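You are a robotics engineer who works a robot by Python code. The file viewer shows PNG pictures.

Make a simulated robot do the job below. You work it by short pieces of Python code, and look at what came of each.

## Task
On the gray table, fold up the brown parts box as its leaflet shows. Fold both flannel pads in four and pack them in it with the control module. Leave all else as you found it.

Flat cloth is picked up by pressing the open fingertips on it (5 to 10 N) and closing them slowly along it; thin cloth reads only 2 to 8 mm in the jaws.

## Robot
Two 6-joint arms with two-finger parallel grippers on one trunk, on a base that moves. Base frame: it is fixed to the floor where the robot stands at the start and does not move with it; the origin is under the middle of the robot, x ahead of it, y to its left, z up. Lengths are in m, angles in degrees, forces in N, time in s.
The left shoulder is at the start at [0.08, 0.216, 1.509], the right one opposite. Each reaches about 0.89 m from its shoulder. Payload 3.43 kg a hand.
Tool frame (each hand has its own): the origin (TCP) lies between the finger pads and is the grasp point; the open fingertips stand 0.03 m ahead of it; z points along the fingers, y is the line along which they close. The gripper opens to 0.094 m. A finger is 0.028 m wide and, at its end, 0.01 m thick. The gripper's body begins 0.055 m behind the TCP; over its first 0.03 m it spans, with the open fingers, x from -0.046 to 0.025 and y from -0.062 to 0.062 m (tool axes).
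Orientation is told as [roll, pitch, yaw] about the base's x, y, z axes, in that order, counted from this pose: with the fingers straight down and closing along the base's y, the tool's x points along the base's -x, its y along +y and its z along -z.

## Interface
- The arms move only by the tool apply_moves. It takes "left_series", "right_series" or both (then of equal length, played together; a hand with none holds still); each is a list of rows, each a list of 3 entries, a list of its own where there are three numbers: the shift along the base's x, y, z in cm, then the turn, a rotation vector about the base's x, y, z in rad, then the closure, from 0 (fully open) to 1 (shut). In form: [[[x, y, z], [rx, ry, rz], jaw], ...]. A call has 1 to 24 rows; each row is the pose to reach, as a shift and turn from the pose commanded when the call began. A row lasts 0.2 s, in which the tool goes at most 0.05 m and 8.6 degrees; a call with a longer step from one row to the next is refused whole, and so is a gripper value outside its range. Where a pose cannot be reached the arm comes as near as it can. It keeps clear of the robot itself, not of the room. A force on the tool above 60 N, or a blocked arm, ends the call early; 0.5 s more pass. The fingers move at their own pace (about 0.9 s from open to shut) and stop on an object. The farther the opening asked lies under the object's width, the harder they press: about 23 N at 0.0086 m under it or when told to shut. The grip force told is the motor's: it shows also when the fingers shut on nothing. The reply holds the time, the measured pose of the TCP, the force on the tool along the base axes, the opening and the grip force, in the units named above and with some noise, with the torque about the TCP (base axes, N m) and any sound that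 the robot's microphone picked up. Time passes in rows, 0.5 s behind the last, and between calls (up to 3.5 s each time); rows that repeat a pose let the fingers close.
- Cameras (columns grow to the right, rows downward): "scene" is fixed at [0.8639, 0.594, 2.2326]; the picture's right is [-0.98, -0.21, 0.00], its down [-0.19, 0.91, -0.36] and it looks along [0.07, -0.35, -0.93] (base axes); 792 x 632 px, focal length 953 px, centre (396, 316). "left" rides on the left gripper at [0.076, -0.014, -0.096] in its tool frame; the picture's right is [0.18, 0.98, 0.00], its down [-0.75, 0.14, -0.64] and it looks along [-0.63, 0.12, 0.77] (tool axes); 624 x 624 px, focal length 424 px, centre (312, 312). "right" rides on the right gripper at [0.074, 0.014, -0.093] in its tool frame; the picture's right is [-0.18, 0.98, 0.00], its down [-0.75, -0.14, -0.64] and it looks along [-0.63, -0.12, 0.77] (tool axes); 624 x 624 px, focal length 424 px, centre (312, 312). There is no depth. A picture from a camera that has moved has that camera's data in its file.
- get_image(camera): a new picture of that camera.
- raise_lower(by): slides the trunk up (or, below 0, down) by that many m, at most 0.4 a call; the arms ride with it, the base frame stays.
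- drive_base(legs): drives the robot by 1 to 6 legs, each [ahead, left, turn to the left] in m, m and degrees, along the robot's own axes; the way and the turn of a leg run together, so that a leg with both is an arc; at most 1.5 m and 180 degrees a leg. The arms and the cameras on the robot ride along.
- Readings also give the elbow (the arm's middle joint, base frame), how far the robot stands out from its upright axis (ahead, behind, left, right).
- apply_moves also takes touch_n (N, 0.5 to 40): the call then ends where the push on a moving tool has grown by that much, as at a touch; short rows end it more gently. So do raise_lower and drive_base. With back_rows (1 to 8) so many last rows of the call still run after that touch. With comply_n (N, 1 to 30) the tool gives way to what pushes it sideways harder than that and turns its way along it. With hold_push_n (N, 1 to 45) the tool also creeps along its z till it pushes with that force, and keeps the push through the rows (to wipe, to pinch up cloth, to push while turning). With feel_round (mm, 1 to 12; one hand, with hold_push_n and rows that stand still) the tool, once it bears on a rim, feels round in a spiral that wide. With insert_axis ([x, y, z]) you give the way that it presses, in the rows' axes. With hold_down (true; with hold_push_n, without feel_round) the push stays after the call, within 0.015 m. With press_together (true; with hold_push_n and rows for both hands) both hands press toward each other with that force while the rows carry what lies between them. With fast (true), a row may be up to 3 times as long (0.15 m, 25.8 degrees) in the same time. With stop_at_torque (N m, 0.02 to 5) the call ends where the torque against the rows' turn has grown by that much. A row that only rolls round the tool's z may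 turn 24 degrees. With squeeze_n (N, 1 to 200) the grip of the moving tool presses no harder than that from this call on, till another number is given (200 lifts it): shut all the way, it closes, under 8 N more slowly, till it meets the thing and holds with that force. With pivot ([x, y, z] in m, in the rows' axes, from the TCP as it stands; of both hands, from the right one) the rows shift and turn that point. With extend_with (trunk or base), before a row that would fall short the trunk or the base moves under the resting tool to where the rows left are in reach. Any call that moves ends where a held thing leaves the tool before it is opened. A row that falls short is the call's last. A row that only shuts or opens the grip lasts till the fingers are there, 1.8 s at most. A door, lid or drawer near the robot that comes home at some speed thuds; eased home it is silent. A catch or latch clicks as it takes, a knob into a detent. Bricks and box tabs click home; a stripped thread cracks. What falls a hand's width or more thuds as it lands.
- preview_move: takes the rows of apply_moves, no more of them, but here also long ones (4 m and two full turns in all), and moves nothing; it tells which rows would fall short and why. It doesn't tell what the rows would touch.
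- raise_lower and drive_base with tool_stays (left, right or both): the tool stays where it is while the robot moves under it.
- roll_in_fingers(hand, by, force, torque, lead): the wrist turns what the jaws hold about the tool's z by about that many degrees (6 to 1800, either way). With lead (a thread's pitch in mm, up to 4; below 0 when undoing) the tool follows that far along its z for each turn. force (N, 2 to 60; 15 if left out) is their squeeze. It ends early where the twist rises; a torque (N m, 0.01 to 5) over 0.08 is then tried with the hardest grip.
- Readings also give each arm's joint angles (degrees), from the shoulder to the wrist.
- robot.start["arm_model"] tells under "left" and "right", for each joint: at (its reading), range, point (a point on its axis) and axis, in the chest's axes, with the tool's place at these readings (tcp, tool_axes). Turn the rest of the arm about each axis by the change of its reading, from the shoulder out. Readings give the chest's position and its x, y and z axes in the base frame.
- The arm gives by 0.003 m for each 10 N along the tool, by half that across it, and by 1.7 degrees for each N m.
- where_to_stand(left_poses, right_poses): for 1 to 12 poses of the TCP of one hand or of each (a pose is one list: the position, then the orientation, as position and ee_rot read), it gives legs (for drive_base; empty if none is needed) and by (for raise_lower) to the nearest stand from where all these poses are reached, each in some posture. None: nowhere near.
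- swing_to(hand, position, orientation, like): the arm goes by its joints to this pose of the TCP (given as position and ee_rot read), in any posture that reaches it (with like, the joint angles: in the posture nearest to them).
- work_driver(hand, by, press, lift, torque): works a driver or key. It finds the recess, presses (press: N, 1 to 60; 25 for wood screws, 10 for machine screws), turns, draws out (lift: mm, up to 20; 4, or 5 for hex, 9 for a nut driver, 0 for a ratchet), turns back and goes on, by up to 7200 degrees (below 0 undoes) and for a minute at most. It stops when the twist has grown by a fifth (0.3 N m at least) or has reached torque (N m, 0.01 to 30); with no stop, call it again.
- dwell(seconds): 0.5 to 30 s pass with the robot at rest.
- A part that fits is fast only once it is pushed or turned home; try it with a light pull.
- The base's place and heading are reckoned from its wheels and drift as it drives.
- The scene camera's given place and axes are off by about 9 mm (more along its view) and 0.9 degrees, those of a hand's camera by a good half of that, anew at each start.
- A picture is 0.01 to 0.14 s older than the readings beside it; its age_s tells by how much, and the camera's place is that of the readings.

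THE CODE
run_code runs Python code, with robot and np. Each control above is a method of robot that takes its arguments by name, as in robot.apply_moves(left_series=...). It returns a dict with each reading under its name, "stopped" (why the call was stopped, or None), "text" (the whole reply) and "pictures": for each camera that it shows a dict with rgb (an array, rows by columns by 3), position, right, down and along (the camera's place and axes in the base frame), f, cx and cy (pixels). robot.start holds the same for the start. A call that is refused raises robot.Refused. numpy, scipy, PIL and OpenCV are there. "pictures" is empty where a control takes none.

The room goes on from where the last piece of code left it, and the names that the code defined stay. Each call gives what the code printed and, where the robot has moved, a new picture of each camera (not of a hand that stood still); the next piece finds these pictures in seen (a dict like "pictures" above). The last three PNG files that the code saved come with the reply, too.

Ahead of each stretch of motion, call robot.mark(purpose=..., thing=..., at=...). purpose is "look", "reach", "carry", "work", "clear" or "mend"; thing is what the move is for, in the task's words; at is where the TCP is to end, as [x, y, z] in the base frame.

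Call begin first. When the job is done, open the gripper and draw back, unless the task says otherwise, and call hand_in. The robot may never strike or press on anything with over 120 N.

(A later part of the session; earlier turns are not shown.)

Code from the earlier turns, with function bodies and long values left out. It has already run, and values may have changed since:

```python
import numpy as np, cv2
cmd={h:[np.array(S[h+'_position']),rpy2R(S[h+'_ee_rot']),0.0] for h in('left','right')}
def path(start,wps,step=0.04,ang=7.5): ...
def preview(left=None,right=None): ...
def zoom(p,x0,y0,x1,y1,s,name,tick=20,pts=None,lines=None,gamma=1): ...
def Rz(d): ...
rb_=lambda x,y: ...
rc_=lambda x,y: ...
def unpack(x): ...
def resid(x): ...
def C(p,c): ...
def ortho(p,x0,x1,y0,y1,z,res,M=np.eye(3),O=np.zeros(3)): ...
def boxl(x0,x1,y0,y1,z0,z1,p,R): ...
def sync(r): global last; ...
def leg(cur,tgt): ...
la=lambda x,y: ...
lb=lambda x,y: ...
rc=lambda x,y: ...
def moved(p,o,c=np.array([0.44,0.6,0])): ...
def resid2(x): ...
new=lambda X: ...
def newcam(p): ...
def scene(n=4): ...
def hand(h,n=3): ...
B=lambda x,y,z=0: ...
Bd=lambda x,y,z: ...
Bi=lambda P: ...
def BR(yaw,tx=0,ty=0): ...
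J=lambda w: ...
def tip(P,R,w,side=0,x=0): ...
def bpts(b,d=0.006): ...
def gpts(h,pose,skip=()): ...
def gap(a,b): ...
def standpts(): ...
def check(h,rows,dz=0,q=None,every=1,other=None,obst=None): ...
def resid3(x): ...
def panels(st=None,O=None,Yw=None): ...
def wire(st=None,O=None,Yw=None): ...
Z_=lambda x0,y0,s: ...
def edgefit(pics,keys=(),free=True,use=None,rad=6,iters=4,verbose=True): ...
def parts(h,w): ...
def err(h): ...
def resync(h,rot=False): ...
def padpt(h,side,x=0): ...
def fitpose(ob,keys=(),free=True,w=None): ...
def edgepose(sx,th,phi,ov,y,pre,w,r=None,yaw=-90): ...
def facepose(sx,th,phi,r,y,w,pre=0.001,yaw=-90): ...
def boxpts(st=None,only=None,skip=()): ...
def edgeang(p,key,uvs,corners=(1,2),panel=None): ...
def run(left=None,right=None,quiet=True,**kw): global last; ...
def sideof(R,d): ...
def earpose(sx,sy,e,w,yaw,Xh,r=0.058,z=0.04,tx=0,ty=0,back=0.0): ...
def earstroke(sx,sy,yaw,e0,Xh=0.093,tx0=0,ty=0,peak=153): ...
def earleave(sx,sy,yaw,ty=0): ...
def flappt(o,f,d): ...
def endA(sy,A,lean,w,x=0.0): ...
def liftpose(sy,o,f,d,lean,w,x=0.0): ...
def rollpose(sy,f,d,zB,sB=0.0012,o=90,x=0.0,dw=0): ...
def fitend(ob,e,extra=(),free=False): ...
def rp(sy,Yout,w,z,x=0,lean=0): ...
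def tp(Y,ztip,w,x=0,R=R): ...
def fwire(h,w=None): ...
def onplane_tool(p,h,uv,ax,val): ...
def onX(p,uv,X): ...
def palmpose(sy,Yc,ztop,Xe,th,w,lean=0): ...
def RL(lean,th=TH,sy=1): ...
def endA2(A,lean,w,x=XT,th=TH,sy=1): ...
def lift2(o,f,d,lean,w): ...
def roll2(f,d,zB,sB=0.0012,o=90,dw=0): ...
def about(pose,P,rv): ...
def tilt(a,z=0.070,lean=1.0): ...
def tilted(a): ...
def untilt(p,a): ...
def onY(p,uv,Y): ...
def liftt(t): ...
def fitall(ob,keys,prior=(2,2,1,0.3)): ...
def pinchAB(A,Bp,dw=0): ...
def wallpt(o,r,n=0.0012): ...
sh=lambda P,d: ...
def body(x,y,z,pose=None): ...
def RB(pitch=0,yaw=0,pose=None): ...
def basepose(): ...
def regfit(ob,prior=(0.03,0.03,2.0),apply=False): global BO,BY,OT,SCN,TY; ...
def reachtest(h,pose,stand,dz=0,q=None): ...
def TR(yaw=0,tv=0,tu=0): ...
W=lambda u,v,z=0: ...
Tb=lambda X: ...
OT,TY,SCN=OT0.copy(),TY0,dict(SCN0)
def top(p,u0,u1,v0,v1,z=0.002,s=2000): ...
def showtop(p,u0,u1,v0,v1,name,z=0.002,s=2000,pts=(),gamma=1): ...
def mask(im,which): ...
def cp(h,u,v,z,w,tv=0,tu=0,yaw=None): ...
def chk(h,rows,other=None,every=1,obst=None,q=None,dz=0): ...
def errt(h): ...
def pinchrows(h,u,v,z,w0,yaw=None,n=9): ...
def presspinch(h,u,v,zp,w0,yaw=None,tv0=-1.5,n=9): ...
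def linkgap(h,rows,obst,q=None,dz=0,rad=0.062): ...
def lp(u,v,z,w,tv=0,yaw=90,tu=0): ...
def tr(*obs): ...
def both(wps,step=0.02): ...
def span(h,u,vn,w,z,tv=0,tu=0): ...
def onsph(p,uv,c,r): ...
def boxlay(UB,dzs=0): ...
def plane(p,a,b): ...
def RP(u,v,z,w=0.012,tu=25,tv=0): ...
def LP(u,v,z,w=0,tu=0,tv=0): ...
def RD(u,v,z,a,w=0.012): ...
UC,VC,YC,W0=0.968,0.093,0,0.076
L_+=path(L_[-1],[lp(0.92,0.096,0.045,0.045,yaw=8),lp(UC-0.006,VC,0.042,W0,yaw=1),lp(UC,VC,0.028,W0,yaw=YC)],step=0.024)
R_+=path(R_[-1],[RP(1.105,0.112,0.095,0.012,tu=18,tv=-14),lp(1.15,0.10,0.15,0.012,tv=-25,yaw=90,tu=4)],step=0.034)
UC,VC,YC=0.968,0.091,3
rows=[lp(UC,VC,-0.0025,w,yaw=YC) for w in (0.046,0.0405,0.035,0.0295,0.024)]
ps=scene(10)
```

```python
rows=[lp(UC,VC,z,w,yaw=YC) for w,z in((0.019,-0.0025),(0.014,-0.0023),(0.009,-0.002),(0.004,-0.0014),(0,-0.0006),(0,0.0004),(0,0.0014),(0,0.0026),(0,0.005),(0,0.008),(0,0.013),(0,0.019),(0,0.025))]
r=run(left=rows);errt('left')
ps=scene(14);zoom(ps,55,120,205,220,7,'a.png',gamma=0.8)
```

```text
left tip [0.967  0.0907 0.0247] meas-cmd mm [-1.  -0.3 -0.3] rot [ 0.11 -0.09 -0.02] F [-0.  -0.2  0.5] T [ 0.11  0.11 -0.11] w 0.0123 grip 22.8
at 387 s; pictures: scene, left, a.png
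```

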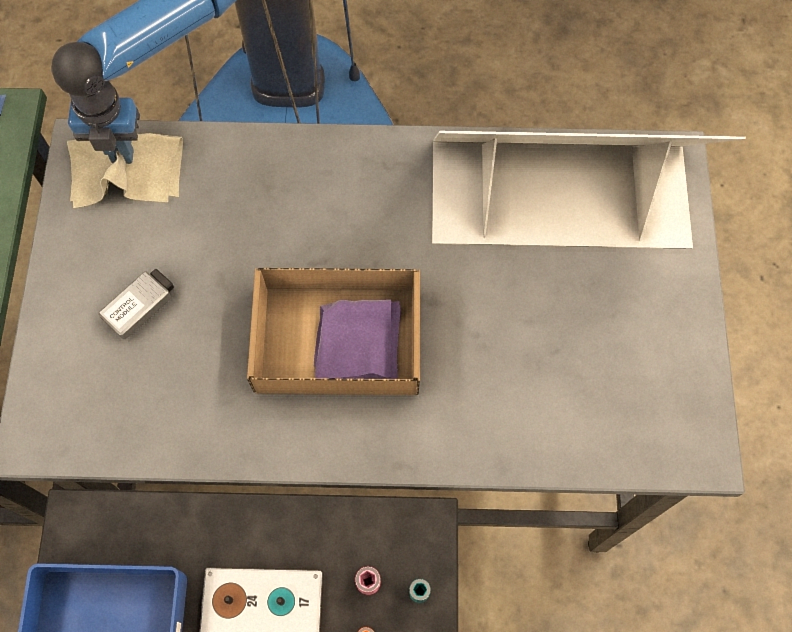

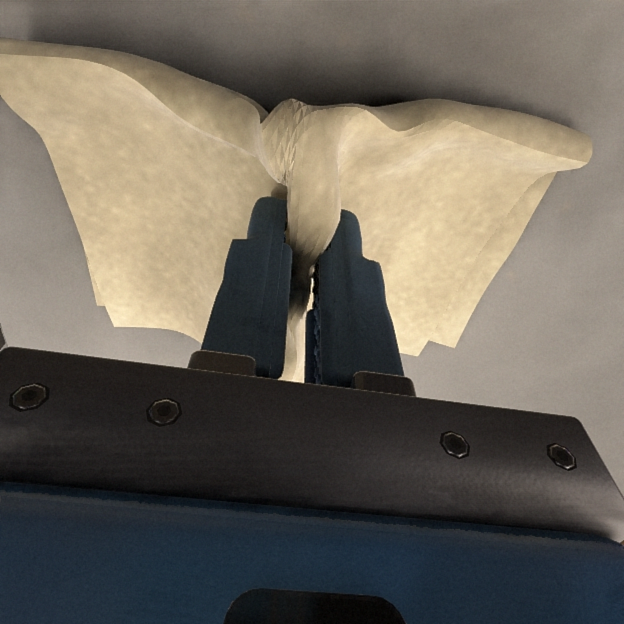

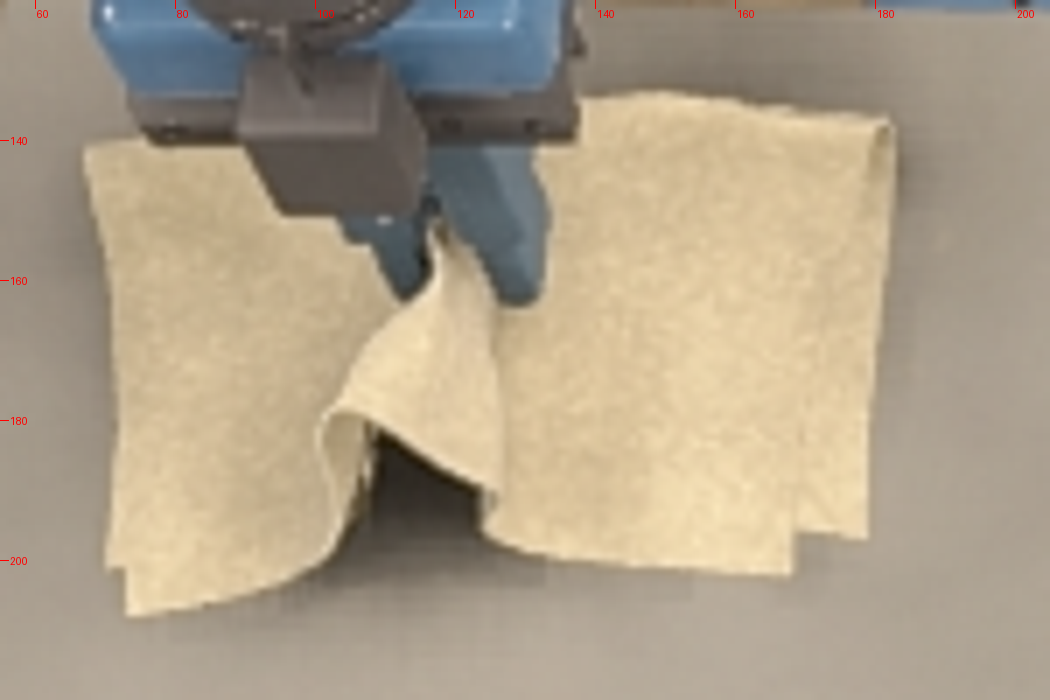

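```python
VC2=0.105
rows=[lp(UC,v,z,w,yaw=YC) for v,z,w in((VC,0.016,0),(VC,0.009,0),(VC,0.006,0.016),(VC+0.002,0.006,0.028),(VC+0.009,0.006,0.030),(VC2,0.005,0.030),(VC2,0.001,0.030),(VC2,-0.0012,0.030))]
robot.mark(purpose='mend',thing='cream flannel pad (grip the ridge anew)',at=list(map(float,rows[-1][0])))
r=run(left=rows);errt('left')
ps=scene(14);zoom(ps,55,120,205,220,7,'a.png',gamma=0.8)
```

```text
left tip [0.968  0.105  0.0012] meas-cmd mm [-0.  -0.1  2.4] rot [ 0.21 -0.09  0.08] F [-2.1 -0.9  6.8] T [ 0.05 -0.21  0.18] w 0.0297 grip 0.5
at 389 s; pictures: scene, left, a.png
```

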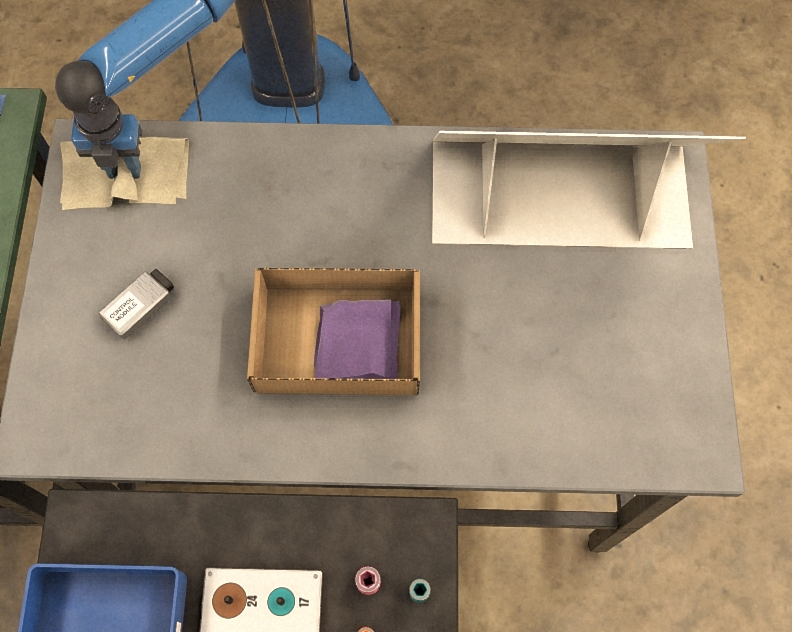

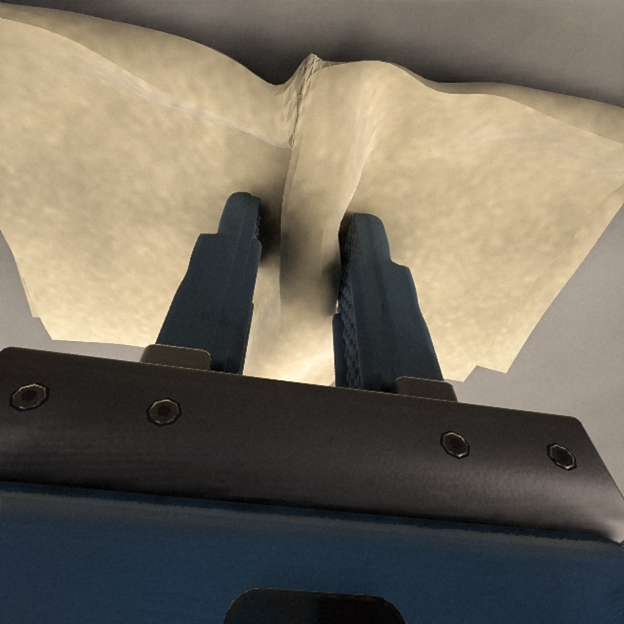

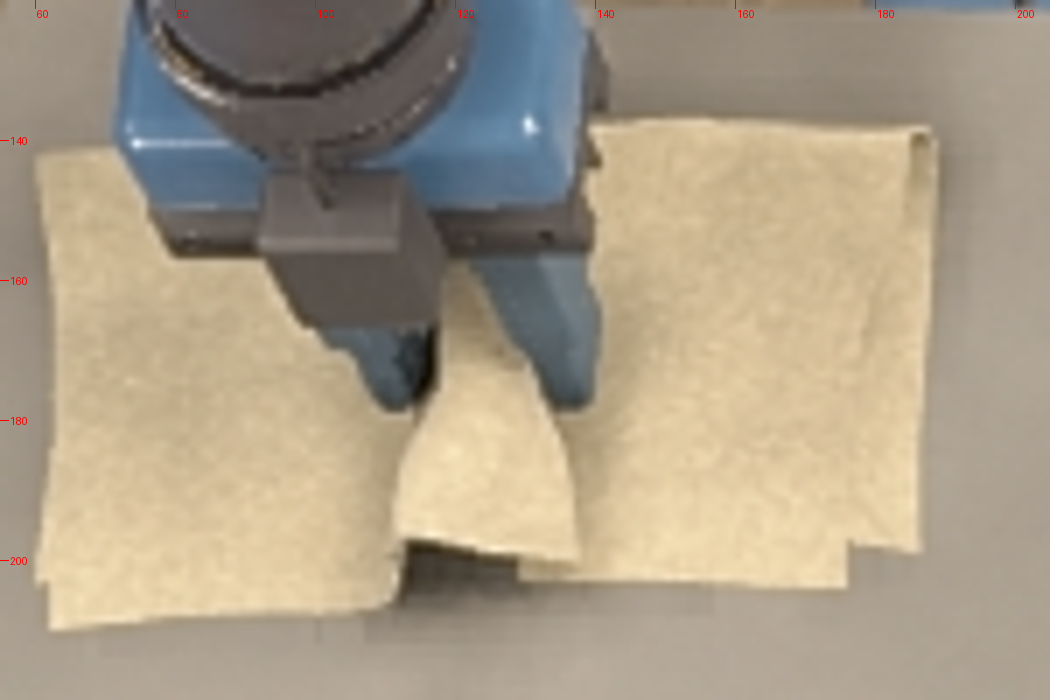

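```python
rows=[lp(UC,VC2,z,w,yaw=YC) for w,z in((0.025,-0.002),(0.020,-0.002),(0.015,-0.002),(0.010,-0.0016),(0.004,-0.001),(0,-0.0002),(0,0.001),(0,0.0024),(0,0.004),(0,0.005))]
r=run(left=rows);errt('left')
ps=scene(14);zoom(ps,55,120,205,220,7,'a.png',gamma=0.8)
```

```text
left tip [0.9675 0.1046 0.0046] meas-cmd mm [-0.6 -0.4 -0.4] rot [ 0.01 -0.1   0.08] F [-1.   1.5  1.4] T [-0.04 -0.05 -0.1 ] w 0.0066 grip 6.4
at 398 s; pictures: scene, left, a.png
```

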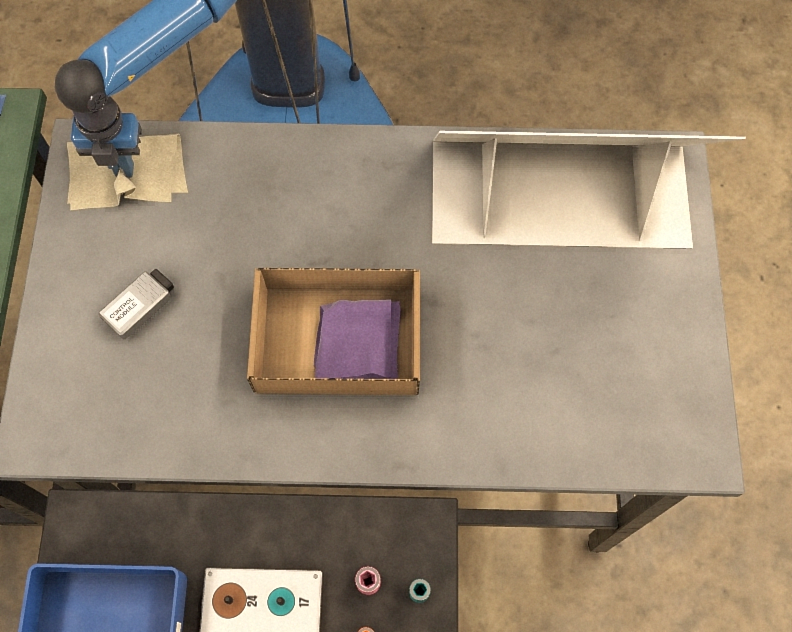

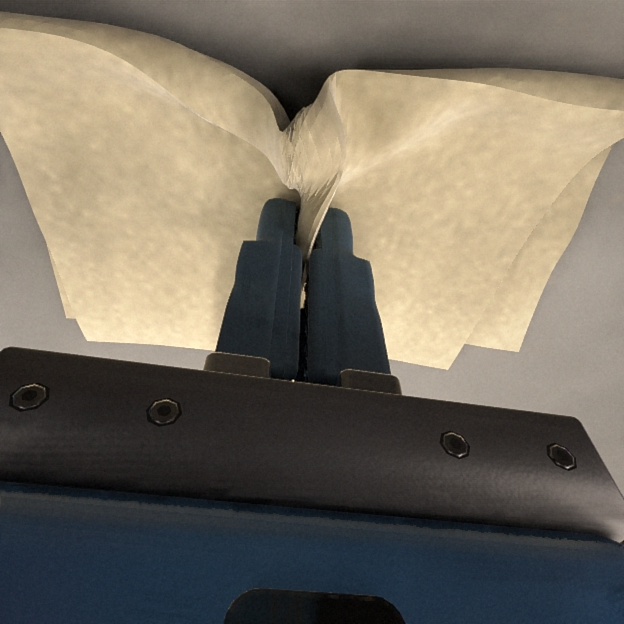

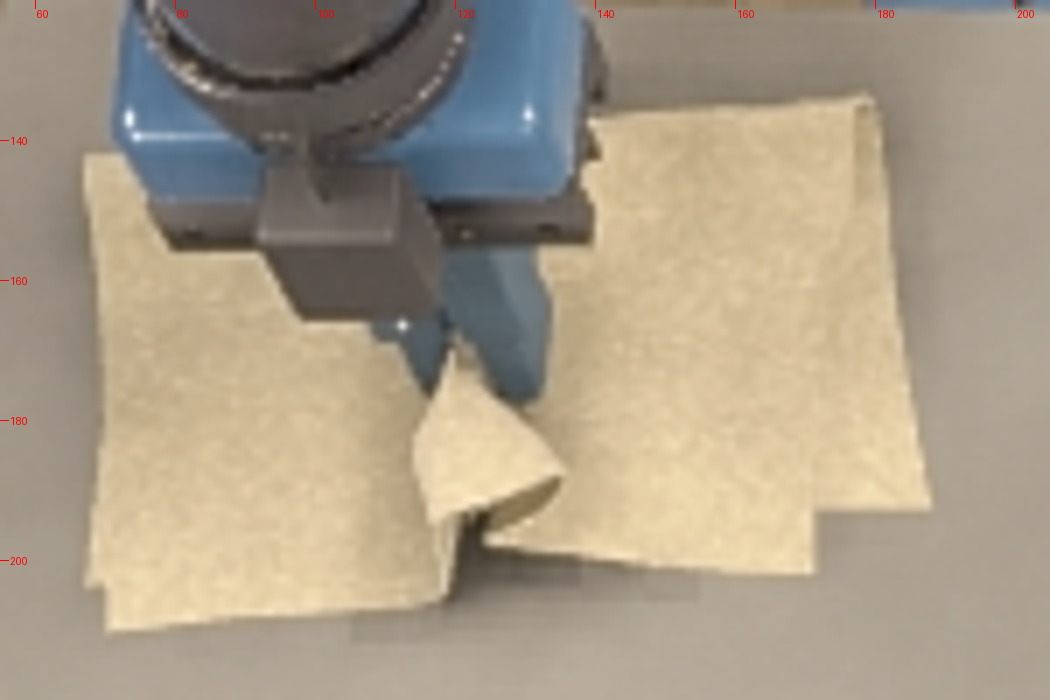

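```python
rows=[lp(UC,VC2,0.001,0,yaw=YC),lp(UC,VC2,-0.0012,0,yaw=YC)]
ws=np.linspace(0.0066,0.09,10)[1:]
rows+=[lp(UC-0.014*(i+1)/9,VC2-0.004*(i+1)/9,-0.0014,w,yaw=YC,tu=-0.2) for i,w in enumerate(ws)]
robot.mark(purpose='mend',thing='cream flannel pad (draw the strip flat again)',at=list(map(float,rows[-1][0])))
r=run(left=rows);errt('left')
ps=scene(14);showtop(ps,0.78,1.11,0.0,0.2,'a.png',z=0.003,s=3000)
```

```text
left tip [0.9554 0.1014 0.0013] meas-cmd mm [1.5 0.3 2.7] rot [ 0.21  0.11 -0.22] F [1.4 1.4 6.9] T [0.16 0.02 0.11] w 0.0898 grip 0.1
at 400 s; pictures: scene, left, a.png
```

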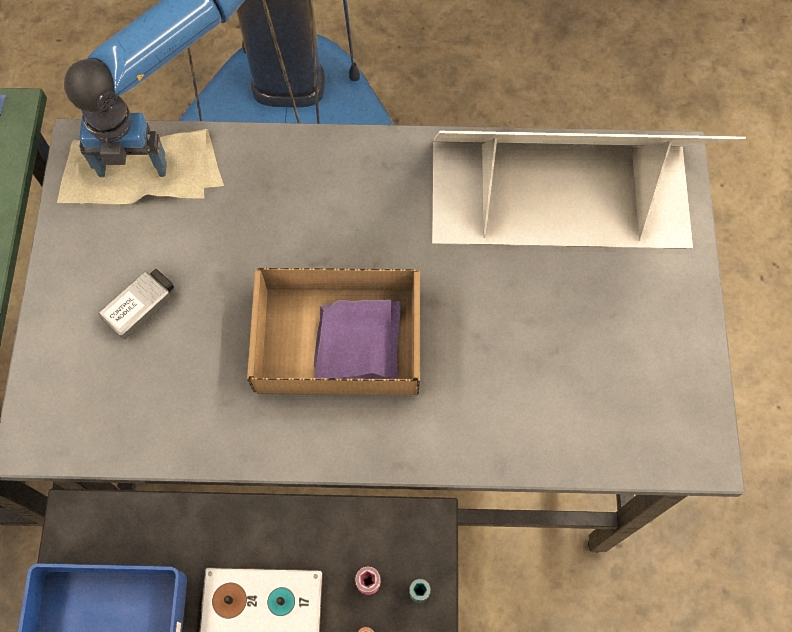

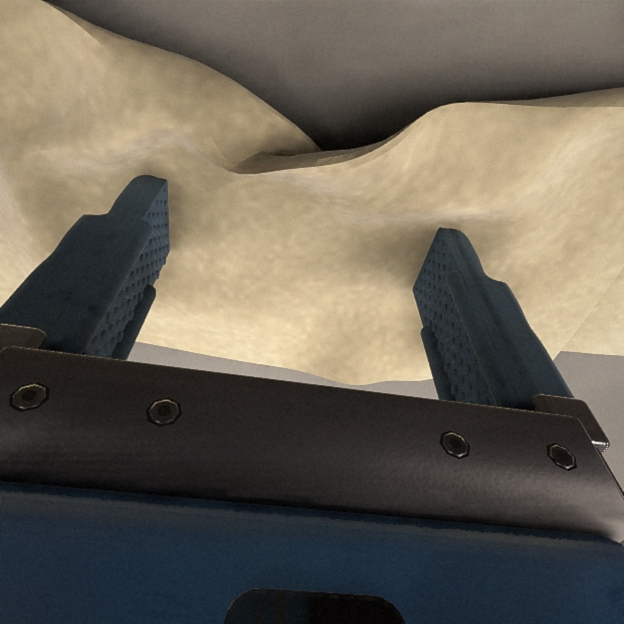

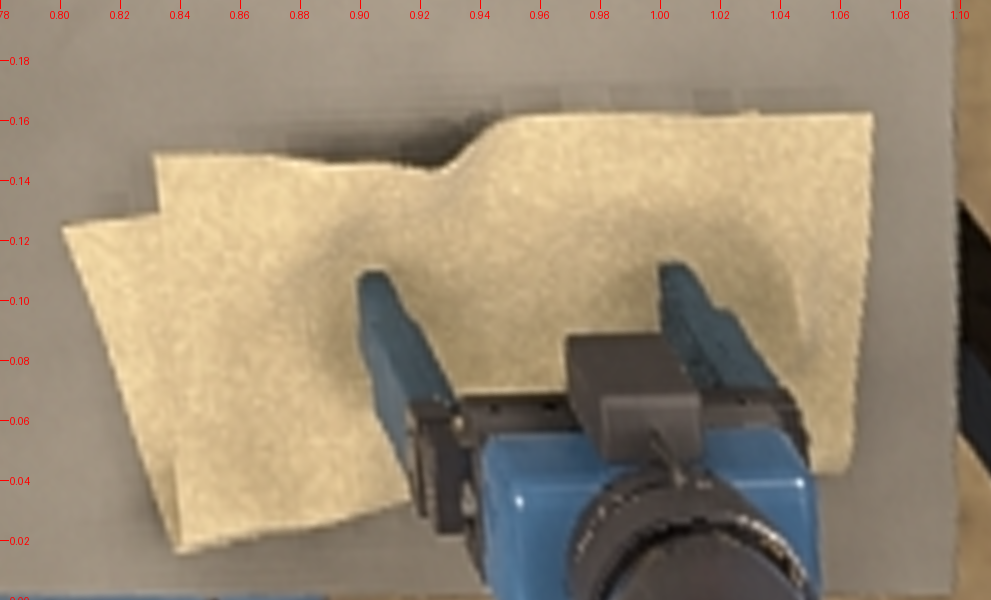

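```python
rows=[lp(0.954,0.101,0.008,0.09,yaw=3),lp(0.954,0.096,0.024,0.084,yaw=4,tv=-4),lp(0.954,0.086,0.034,0.072,yaw=5,tv=-10)]
r=run(left=rows);errt('left')
ps=scene(14);showtop(ps,0.78,1.11,0.0,0.2,'a.png',z=0.003,s=3000)
pr=hand('right',6);zoom(pr,310,170,540,420,4,'b.png',gamma=0.8)
```

```text
left tip [0.9535 0.086  0.0336] meas-cmd mm [-0.5  0.1 -0.3] rot [-0.16 -0.03  0.2 ] F [0.3 0.9 0.5] T [0.07 0.11 0.1 ] w 0.0724 grip 0.1
at 401 s; pictures: scene, left, a.png, b.png
```

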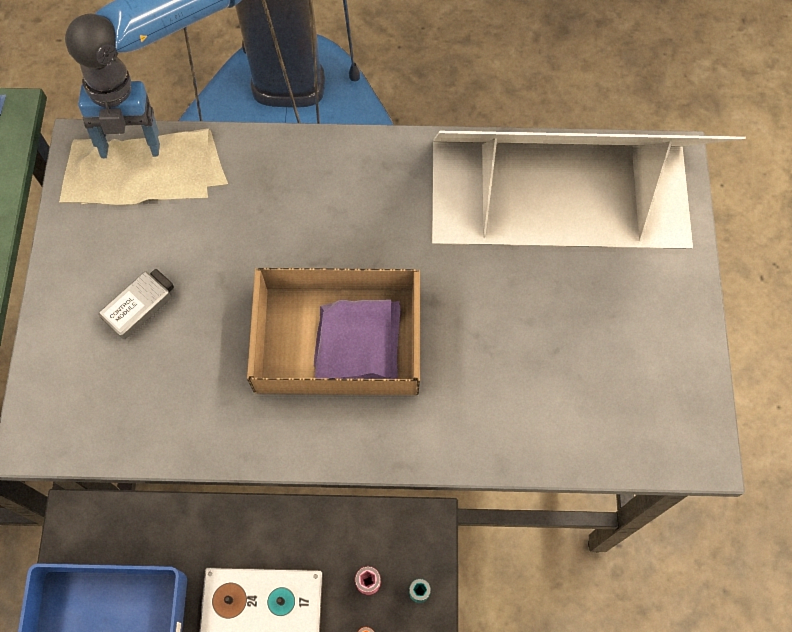

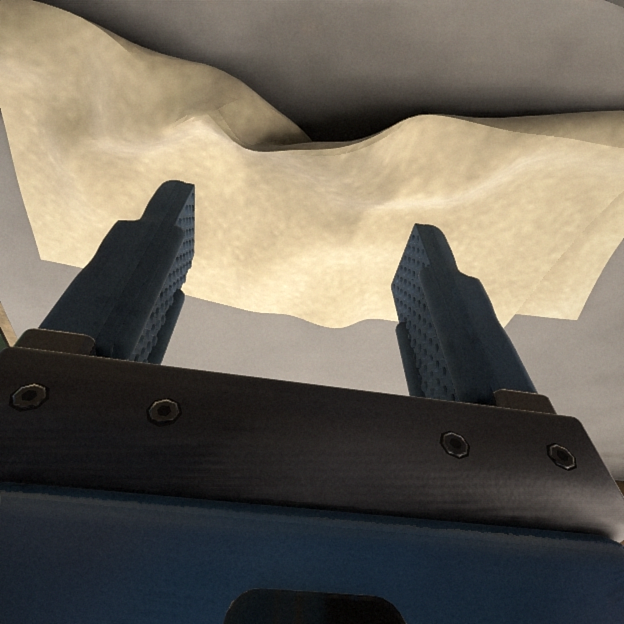

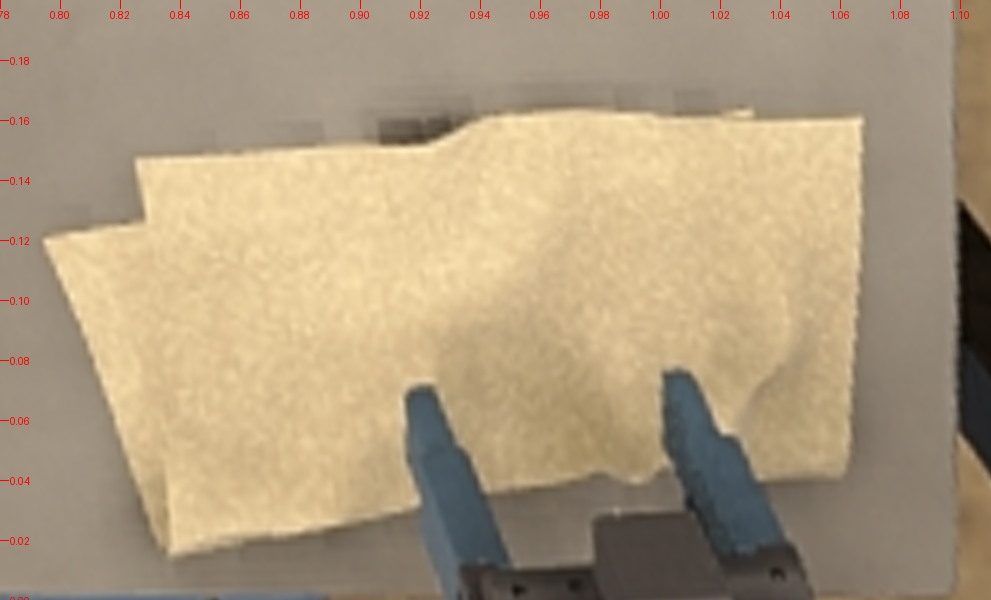

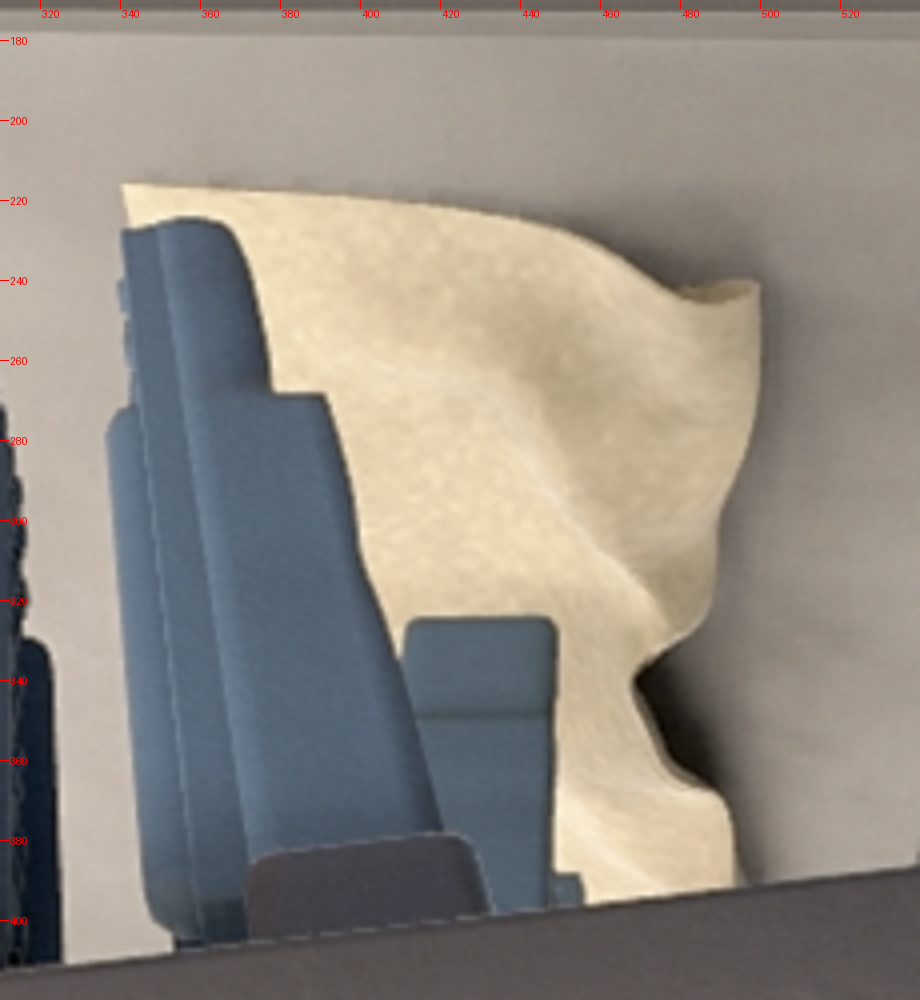

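```python
def LF(u,v,z,a=10,w=0.004): return lp(u,v+0.0135,z,w,yaw=a,tv=-12)
def RF_(u,v,z,a=0,w=0.004): return lp(u,v+0.009,z,w,yaw=90+a,tv=-12)
L_=path(cmd['left'],[lp(0.90,0.062,0.042,0.03,yaw=8,tv=-12),LF(0.86,0.033,0.028),LF(0.857,0.032,0.012),LF(0.857,0.032,0.005),LF(0.857,0.032,0.0024),LF(0.857,0.032,0.0021)],step=0.03)
R_=path(cmd['right'],[lp(1.095,0.08,0.09,0.004,tv=-19,yaw=90,tu=2),RF_(1.047,0.057,0.032),RF_(1.041,0.056,0.012),RF_(1.041,0.056,0.004),RF_(1.041,0.056,0.0015),RF_(1.041,0.056,0.0012)],step=0.036)
print(len(L_),len(R_));chk('left',L_,other=R_,every=2);chk('right',R_,every=2)
n=max(len(L_),len(R_));preview(left=L_+[L_[-1]]*(n-len(L_)),right=R_+[R_[-1]]*(n-len(R_)))
```

```text
9 10
0 [0.936 0.078 0.037] q[-48.  20.  82.  -8. -95.  52.] e0.000 stand0.417 low0.033 other(0.105, 'body', 'blk')
2 [0.9   0.062 0.042] q[-47.  13.  92.  -9. -97.  53.] e0.000 stand0.382 low0.038 other(0.099, 'body', 'blk')
4 [0.86  0.046 0.028] q[-44.   7.  98.  -8. -96.  52.] e0.000 stand0.342 low0.025 other(0.105, 'body', 'blk')
6 [0.857 0.045 0.005] q[-44.   6.  95.  -8. -92.  53.] e0.000 stand0.338 low0.002 other(0.085, 'body', 'blk')
8 [0.857 0.045 0.002] q[-44.   6.  95.  -8. -92.  53.] e0.000 stand0.338 low-0.001 other(0.084, 'body', 'blk')
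0 [1.132 0.093 0.13 ] q[  24.   -2.  125.   12. -103. -109.] e0.000 stand0.63 low0.123
2 [1.095 0.08  0.09 ] q[  17.   -6.  122.    7.  -99. -104.] e0.000 stand0.59 low0.086
4 [1.063 0.071 0.051] q[  9.  -7. 118.   3. -96. -99.] e0.000 stand0.555 low0.048
6 [1.041 0.065 0.012] q[  5.  -8. 112.   1. -92. -94.] e0.000 stand0.531 low0.010
8 [1.041 0.065 0.001] q[  5.  -8. 110.   1. -90. -94.] e0.000 stand0.53 low-0.001
9 [1.041 0.065 0.001] q[  5.  -8. 110.   1. -90. -94.] e0.000 stand0.53 low-0.001
every row is in reach
at 401 s; pictures: scene
```

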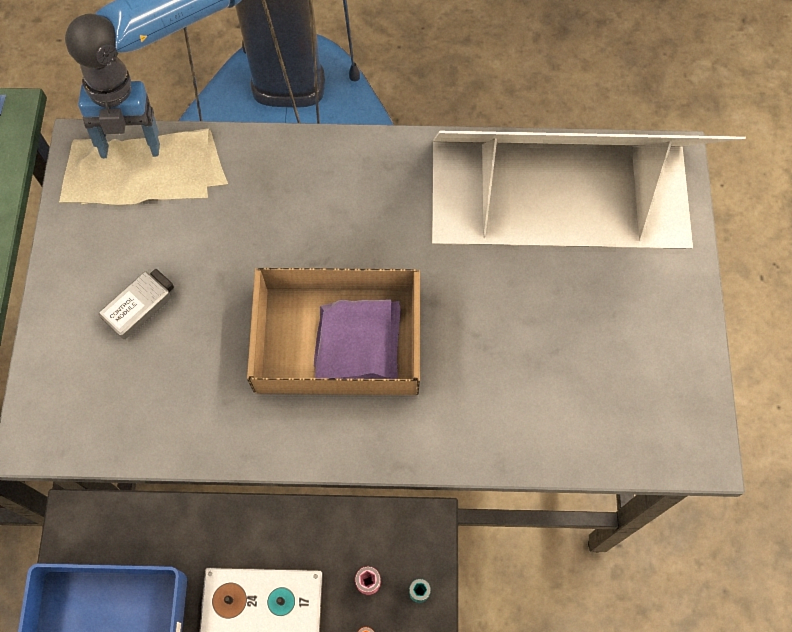

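```python
robot.mark(purpose='mend',thing='cream flannel pad (pull the fold straight)',at=list(map(float,L_[-1][0])))
r=run(left=L_,right=R_);errt('left');errt('right')
ps=scene(10);showtop(ps,0.78,1.11,0.0,0.2,'a.png',z=0.003,s=3000)
```

```text
left tip [0.8569 0.0451 0.0044] meas-cmd mm [-0.2 -0.5  2.3] rot [ 0.02 -0.18 -0.28] F [0.5 1.2 5.3] T [-0.12  0.16  0.01] w 0.0043 grip 0.0
right tip [1.0406 0.0648 0.0035] meas-cmd mm [-0.5 -0.3  2.3] rot [ 0.2  -0.2  -0.02] F [ 0.  -1.1  6.4] T [ 0.03 -0.1  -0.11] w 0.0043 grip 0.0
at 404 s; pictures: scene, right, left, a.png
```

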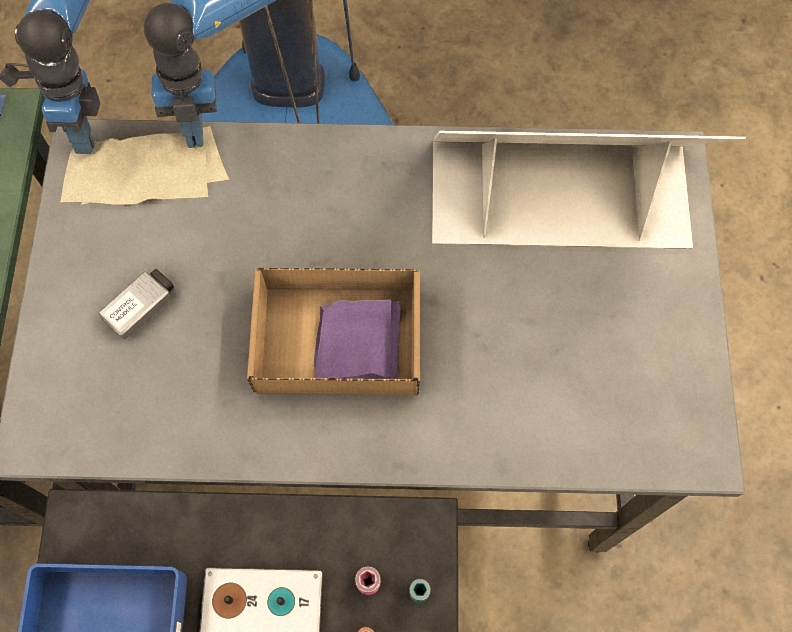

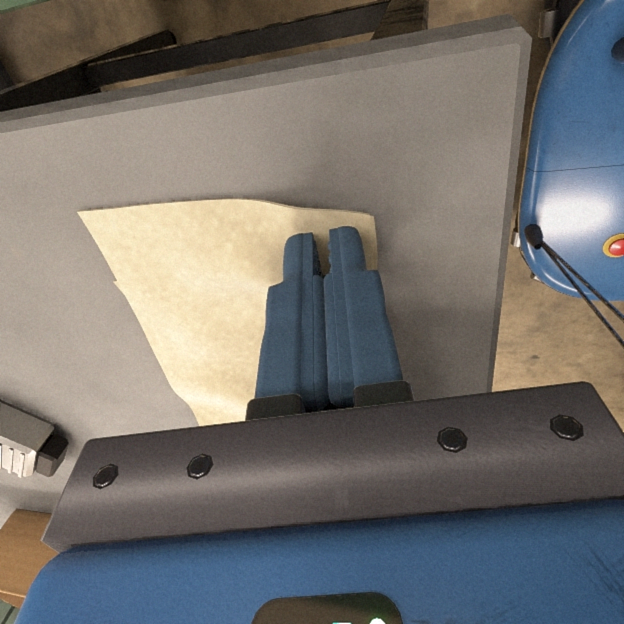

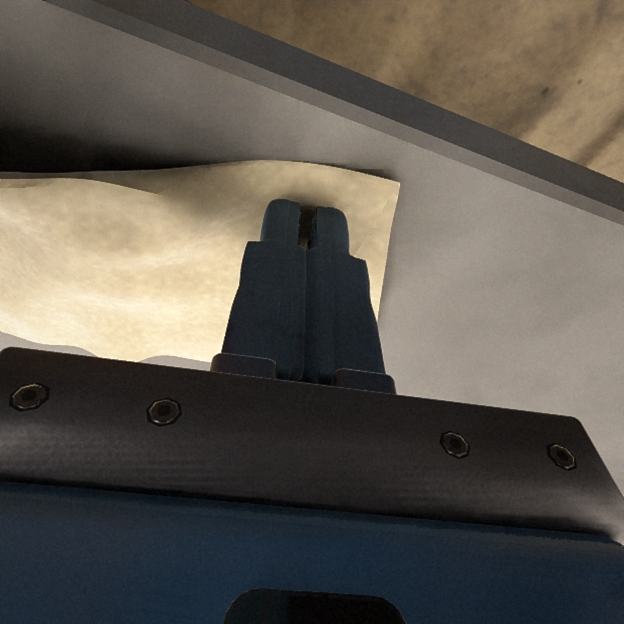

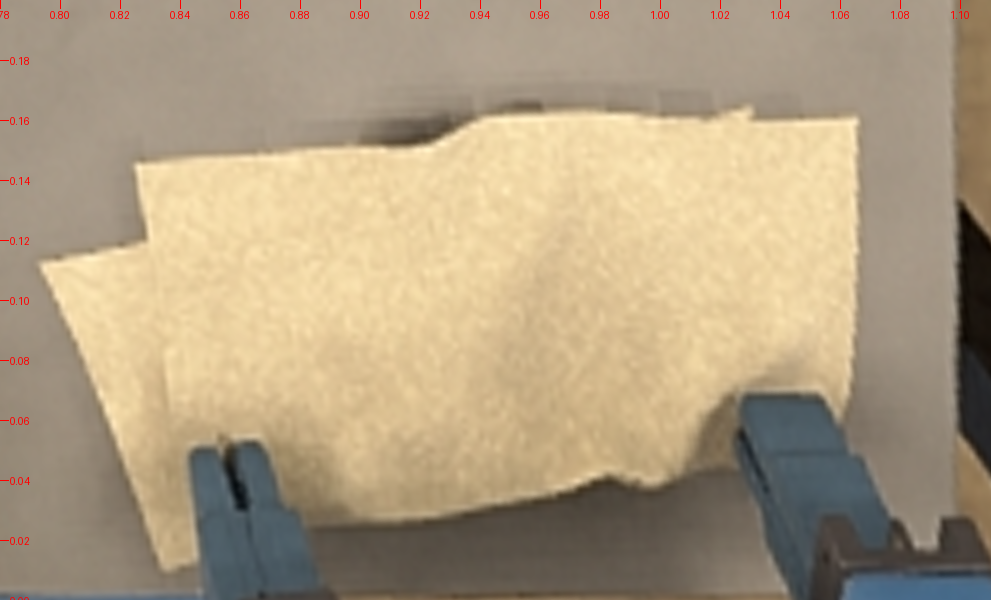

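```python
S6=np.linspace(0,1,7)[1:]
def LF2(u,v,z,a):
    R=Rz(a)@TR(10,-12,0);return tip(W(u,v,z)+Rz(TY)@Rz(a)@[0,0.0135,0],R,0.004)
L_=[LF2(0.857-0.019*s,0.032+0.02*s,0.0021,-15*s) for s in S6]
R_=[RF_(1.041+0.009*s,0.056,0.0012) for s in S6]
r=run(left=L_,right=R_);errt('left');errt('right')
ps=scene(10);showtop(ps,0.78,1.11,0.0,0.2,'a.png',z=0.003,s=3000)
```

```text
left tip [0.841  0.0641 0.0044] meas-cmd mm [-0.6 -1.   2.3] rot [ 0.08 -0.09  0.14] F [1.3 1.2 6.5] T [-0.23  0.06  0.11] w 0.004 grip 0.2
right tip [1.0489 0.065  0.0035] meas-cmd mm [-1.2 -0.1  2.3] rot [ 0.2  -0.1  -0.02] F [-2.   0.6  6. ] T [-0.09  0.23 -0.05] w 0.0042 grip 0.0
at 405 s; pictures: scene, right, left, a.png
```

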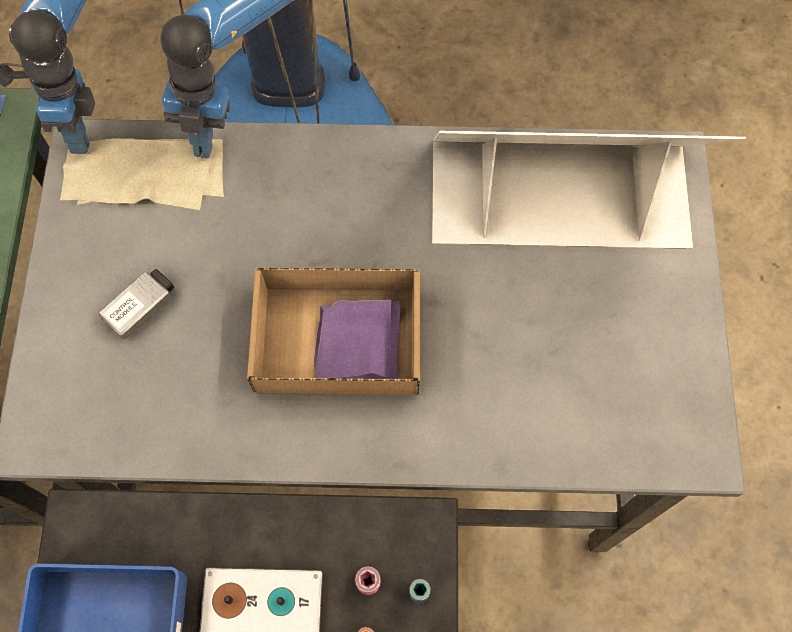

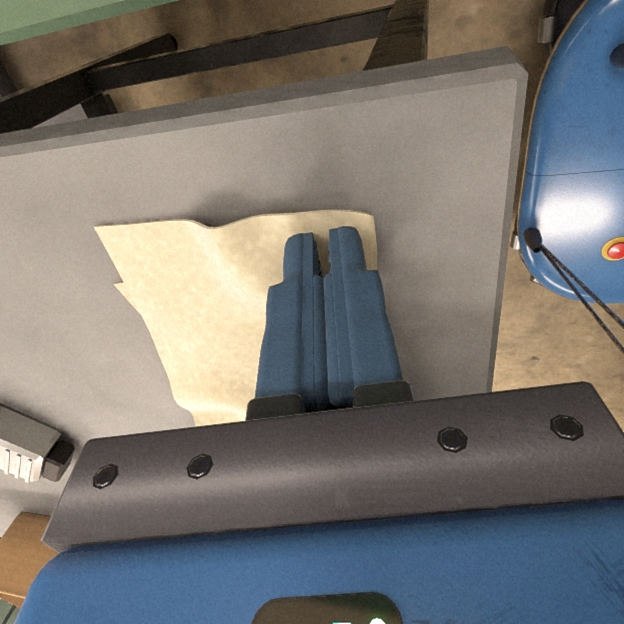

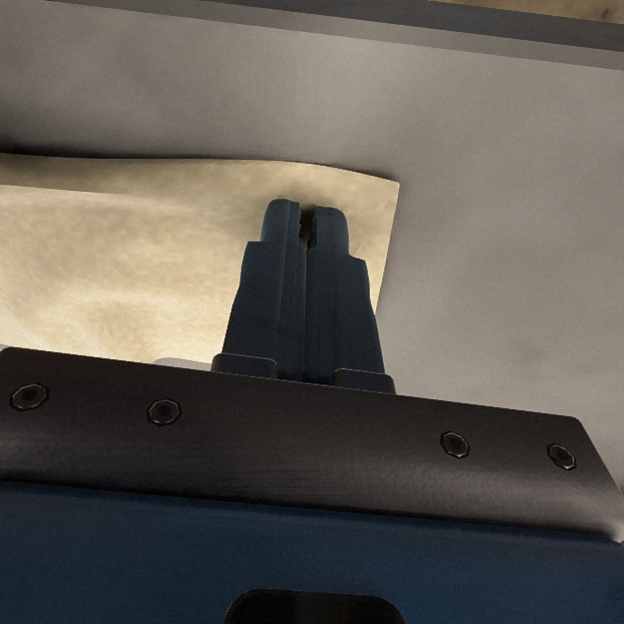

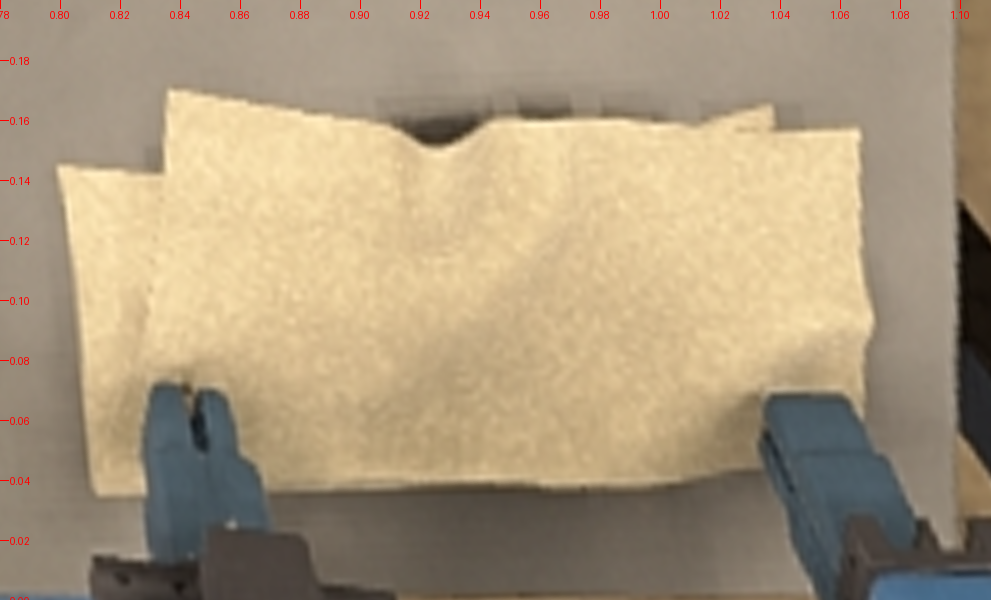

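```python
L_=[LF2(0.838,0.052,0.010,-15),LF2(0.839,0.056,0.028,-15)]
L_+=path(L_[-1],[lp(0.855,0.13,0.046,0.028,yaw=-8,tv=-5),lp(0.863,0.158,0.032,0.034,yaw=-10,tv=-1.5)],step=0.024)
R_=[RF_(1.05,0.056,0.010),RF_(1.051,0.06,0.028)]
R_+=path(R_[-1],[lp(1.062,0.112,0.046,0.028,yaw=91,tv=-6),lp(1.066,0.131,0.032,0.034,yaw=92,tv=-1.5)],step=0.019)
print(len(L_),len(R_));chk('left',L_,other=R_,every=3);chk('right',R_,every=3)
robot.mark(purpose='mend',thing='cream flannel pad (lay the upper layer anew)',at=list(map(float,lp(0.863,0.16,0,0.034,yaw=-10)[0])))
r=run(left=L_,right=R_);errt('left');errt('right')
ps=scene(10);showtop(ps,0.78,1.11,0.0,0.2,'a.png',z=0.003,s=3000)
pl=hand('left',4);pr=hand('right',4)
showtop(pl,0.78,0.96,0.08,0.22,'b.png',z=0.002,s=4000,gamma=0.8);showtop(pr,0.97,1.11,0.04,0.2,'c.png',z=0.002,s=4000)
```

```text
7 7
0 [0.841 0.065 0.01 ] q[-39.   6.  96.  -5. -91.  33.] e0.000 stand0.321 low0.007 other(0.113, 'body', 'blk')
3 [0.851 0.11  0.04 ] q[-36.  16.  89.  -3. -98.  28.] e0.000 stand0.33 low0.038 other(0.109, 'body', 'blk')
6 [0.863 0.158 0.032] q[-32.  27.  70.  -1. -96.  22.] e0.000 stand0.343 low0.032 other(0.104, 'body', 'blk')
0 [1.05  0.065 0.01 ] q[  6.  -8. 111.   1. -91. -96.] e0.000 stand0.539 low0.008
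3 [1.058 0.098 0.04 ] q[   7.    1.  108.    1. -101.  -97.] e0.000 stand0.547 low0.037
6 [1.066 0.131 0.032] q[   7.   10.   96.    0. -104.  -99.] e0.000 stand0.555 low0.031
left tip [0.8626 0.158  0.0312] meas-cmd mm [-0.5  0.1 -0.8] rot [-0.2  -0.13 -0.32] F [-0.2  0.8  1. ] T [-0.02 -0.04  0.18] w 0.0345 grip 0.1
right tip [1.0657 0.1314 0.0321] meas-cmd mm [-0.4  0.4  0.1] rot [ 0.11 -0.14 -0.12] F [ 1.2 -0.5  0.2] T [ 0.18  0.22 -0.15] w 0.0344 grip 0.2
at 408 s; pictures: scene, right, left, a.png, b.png, c.png
```

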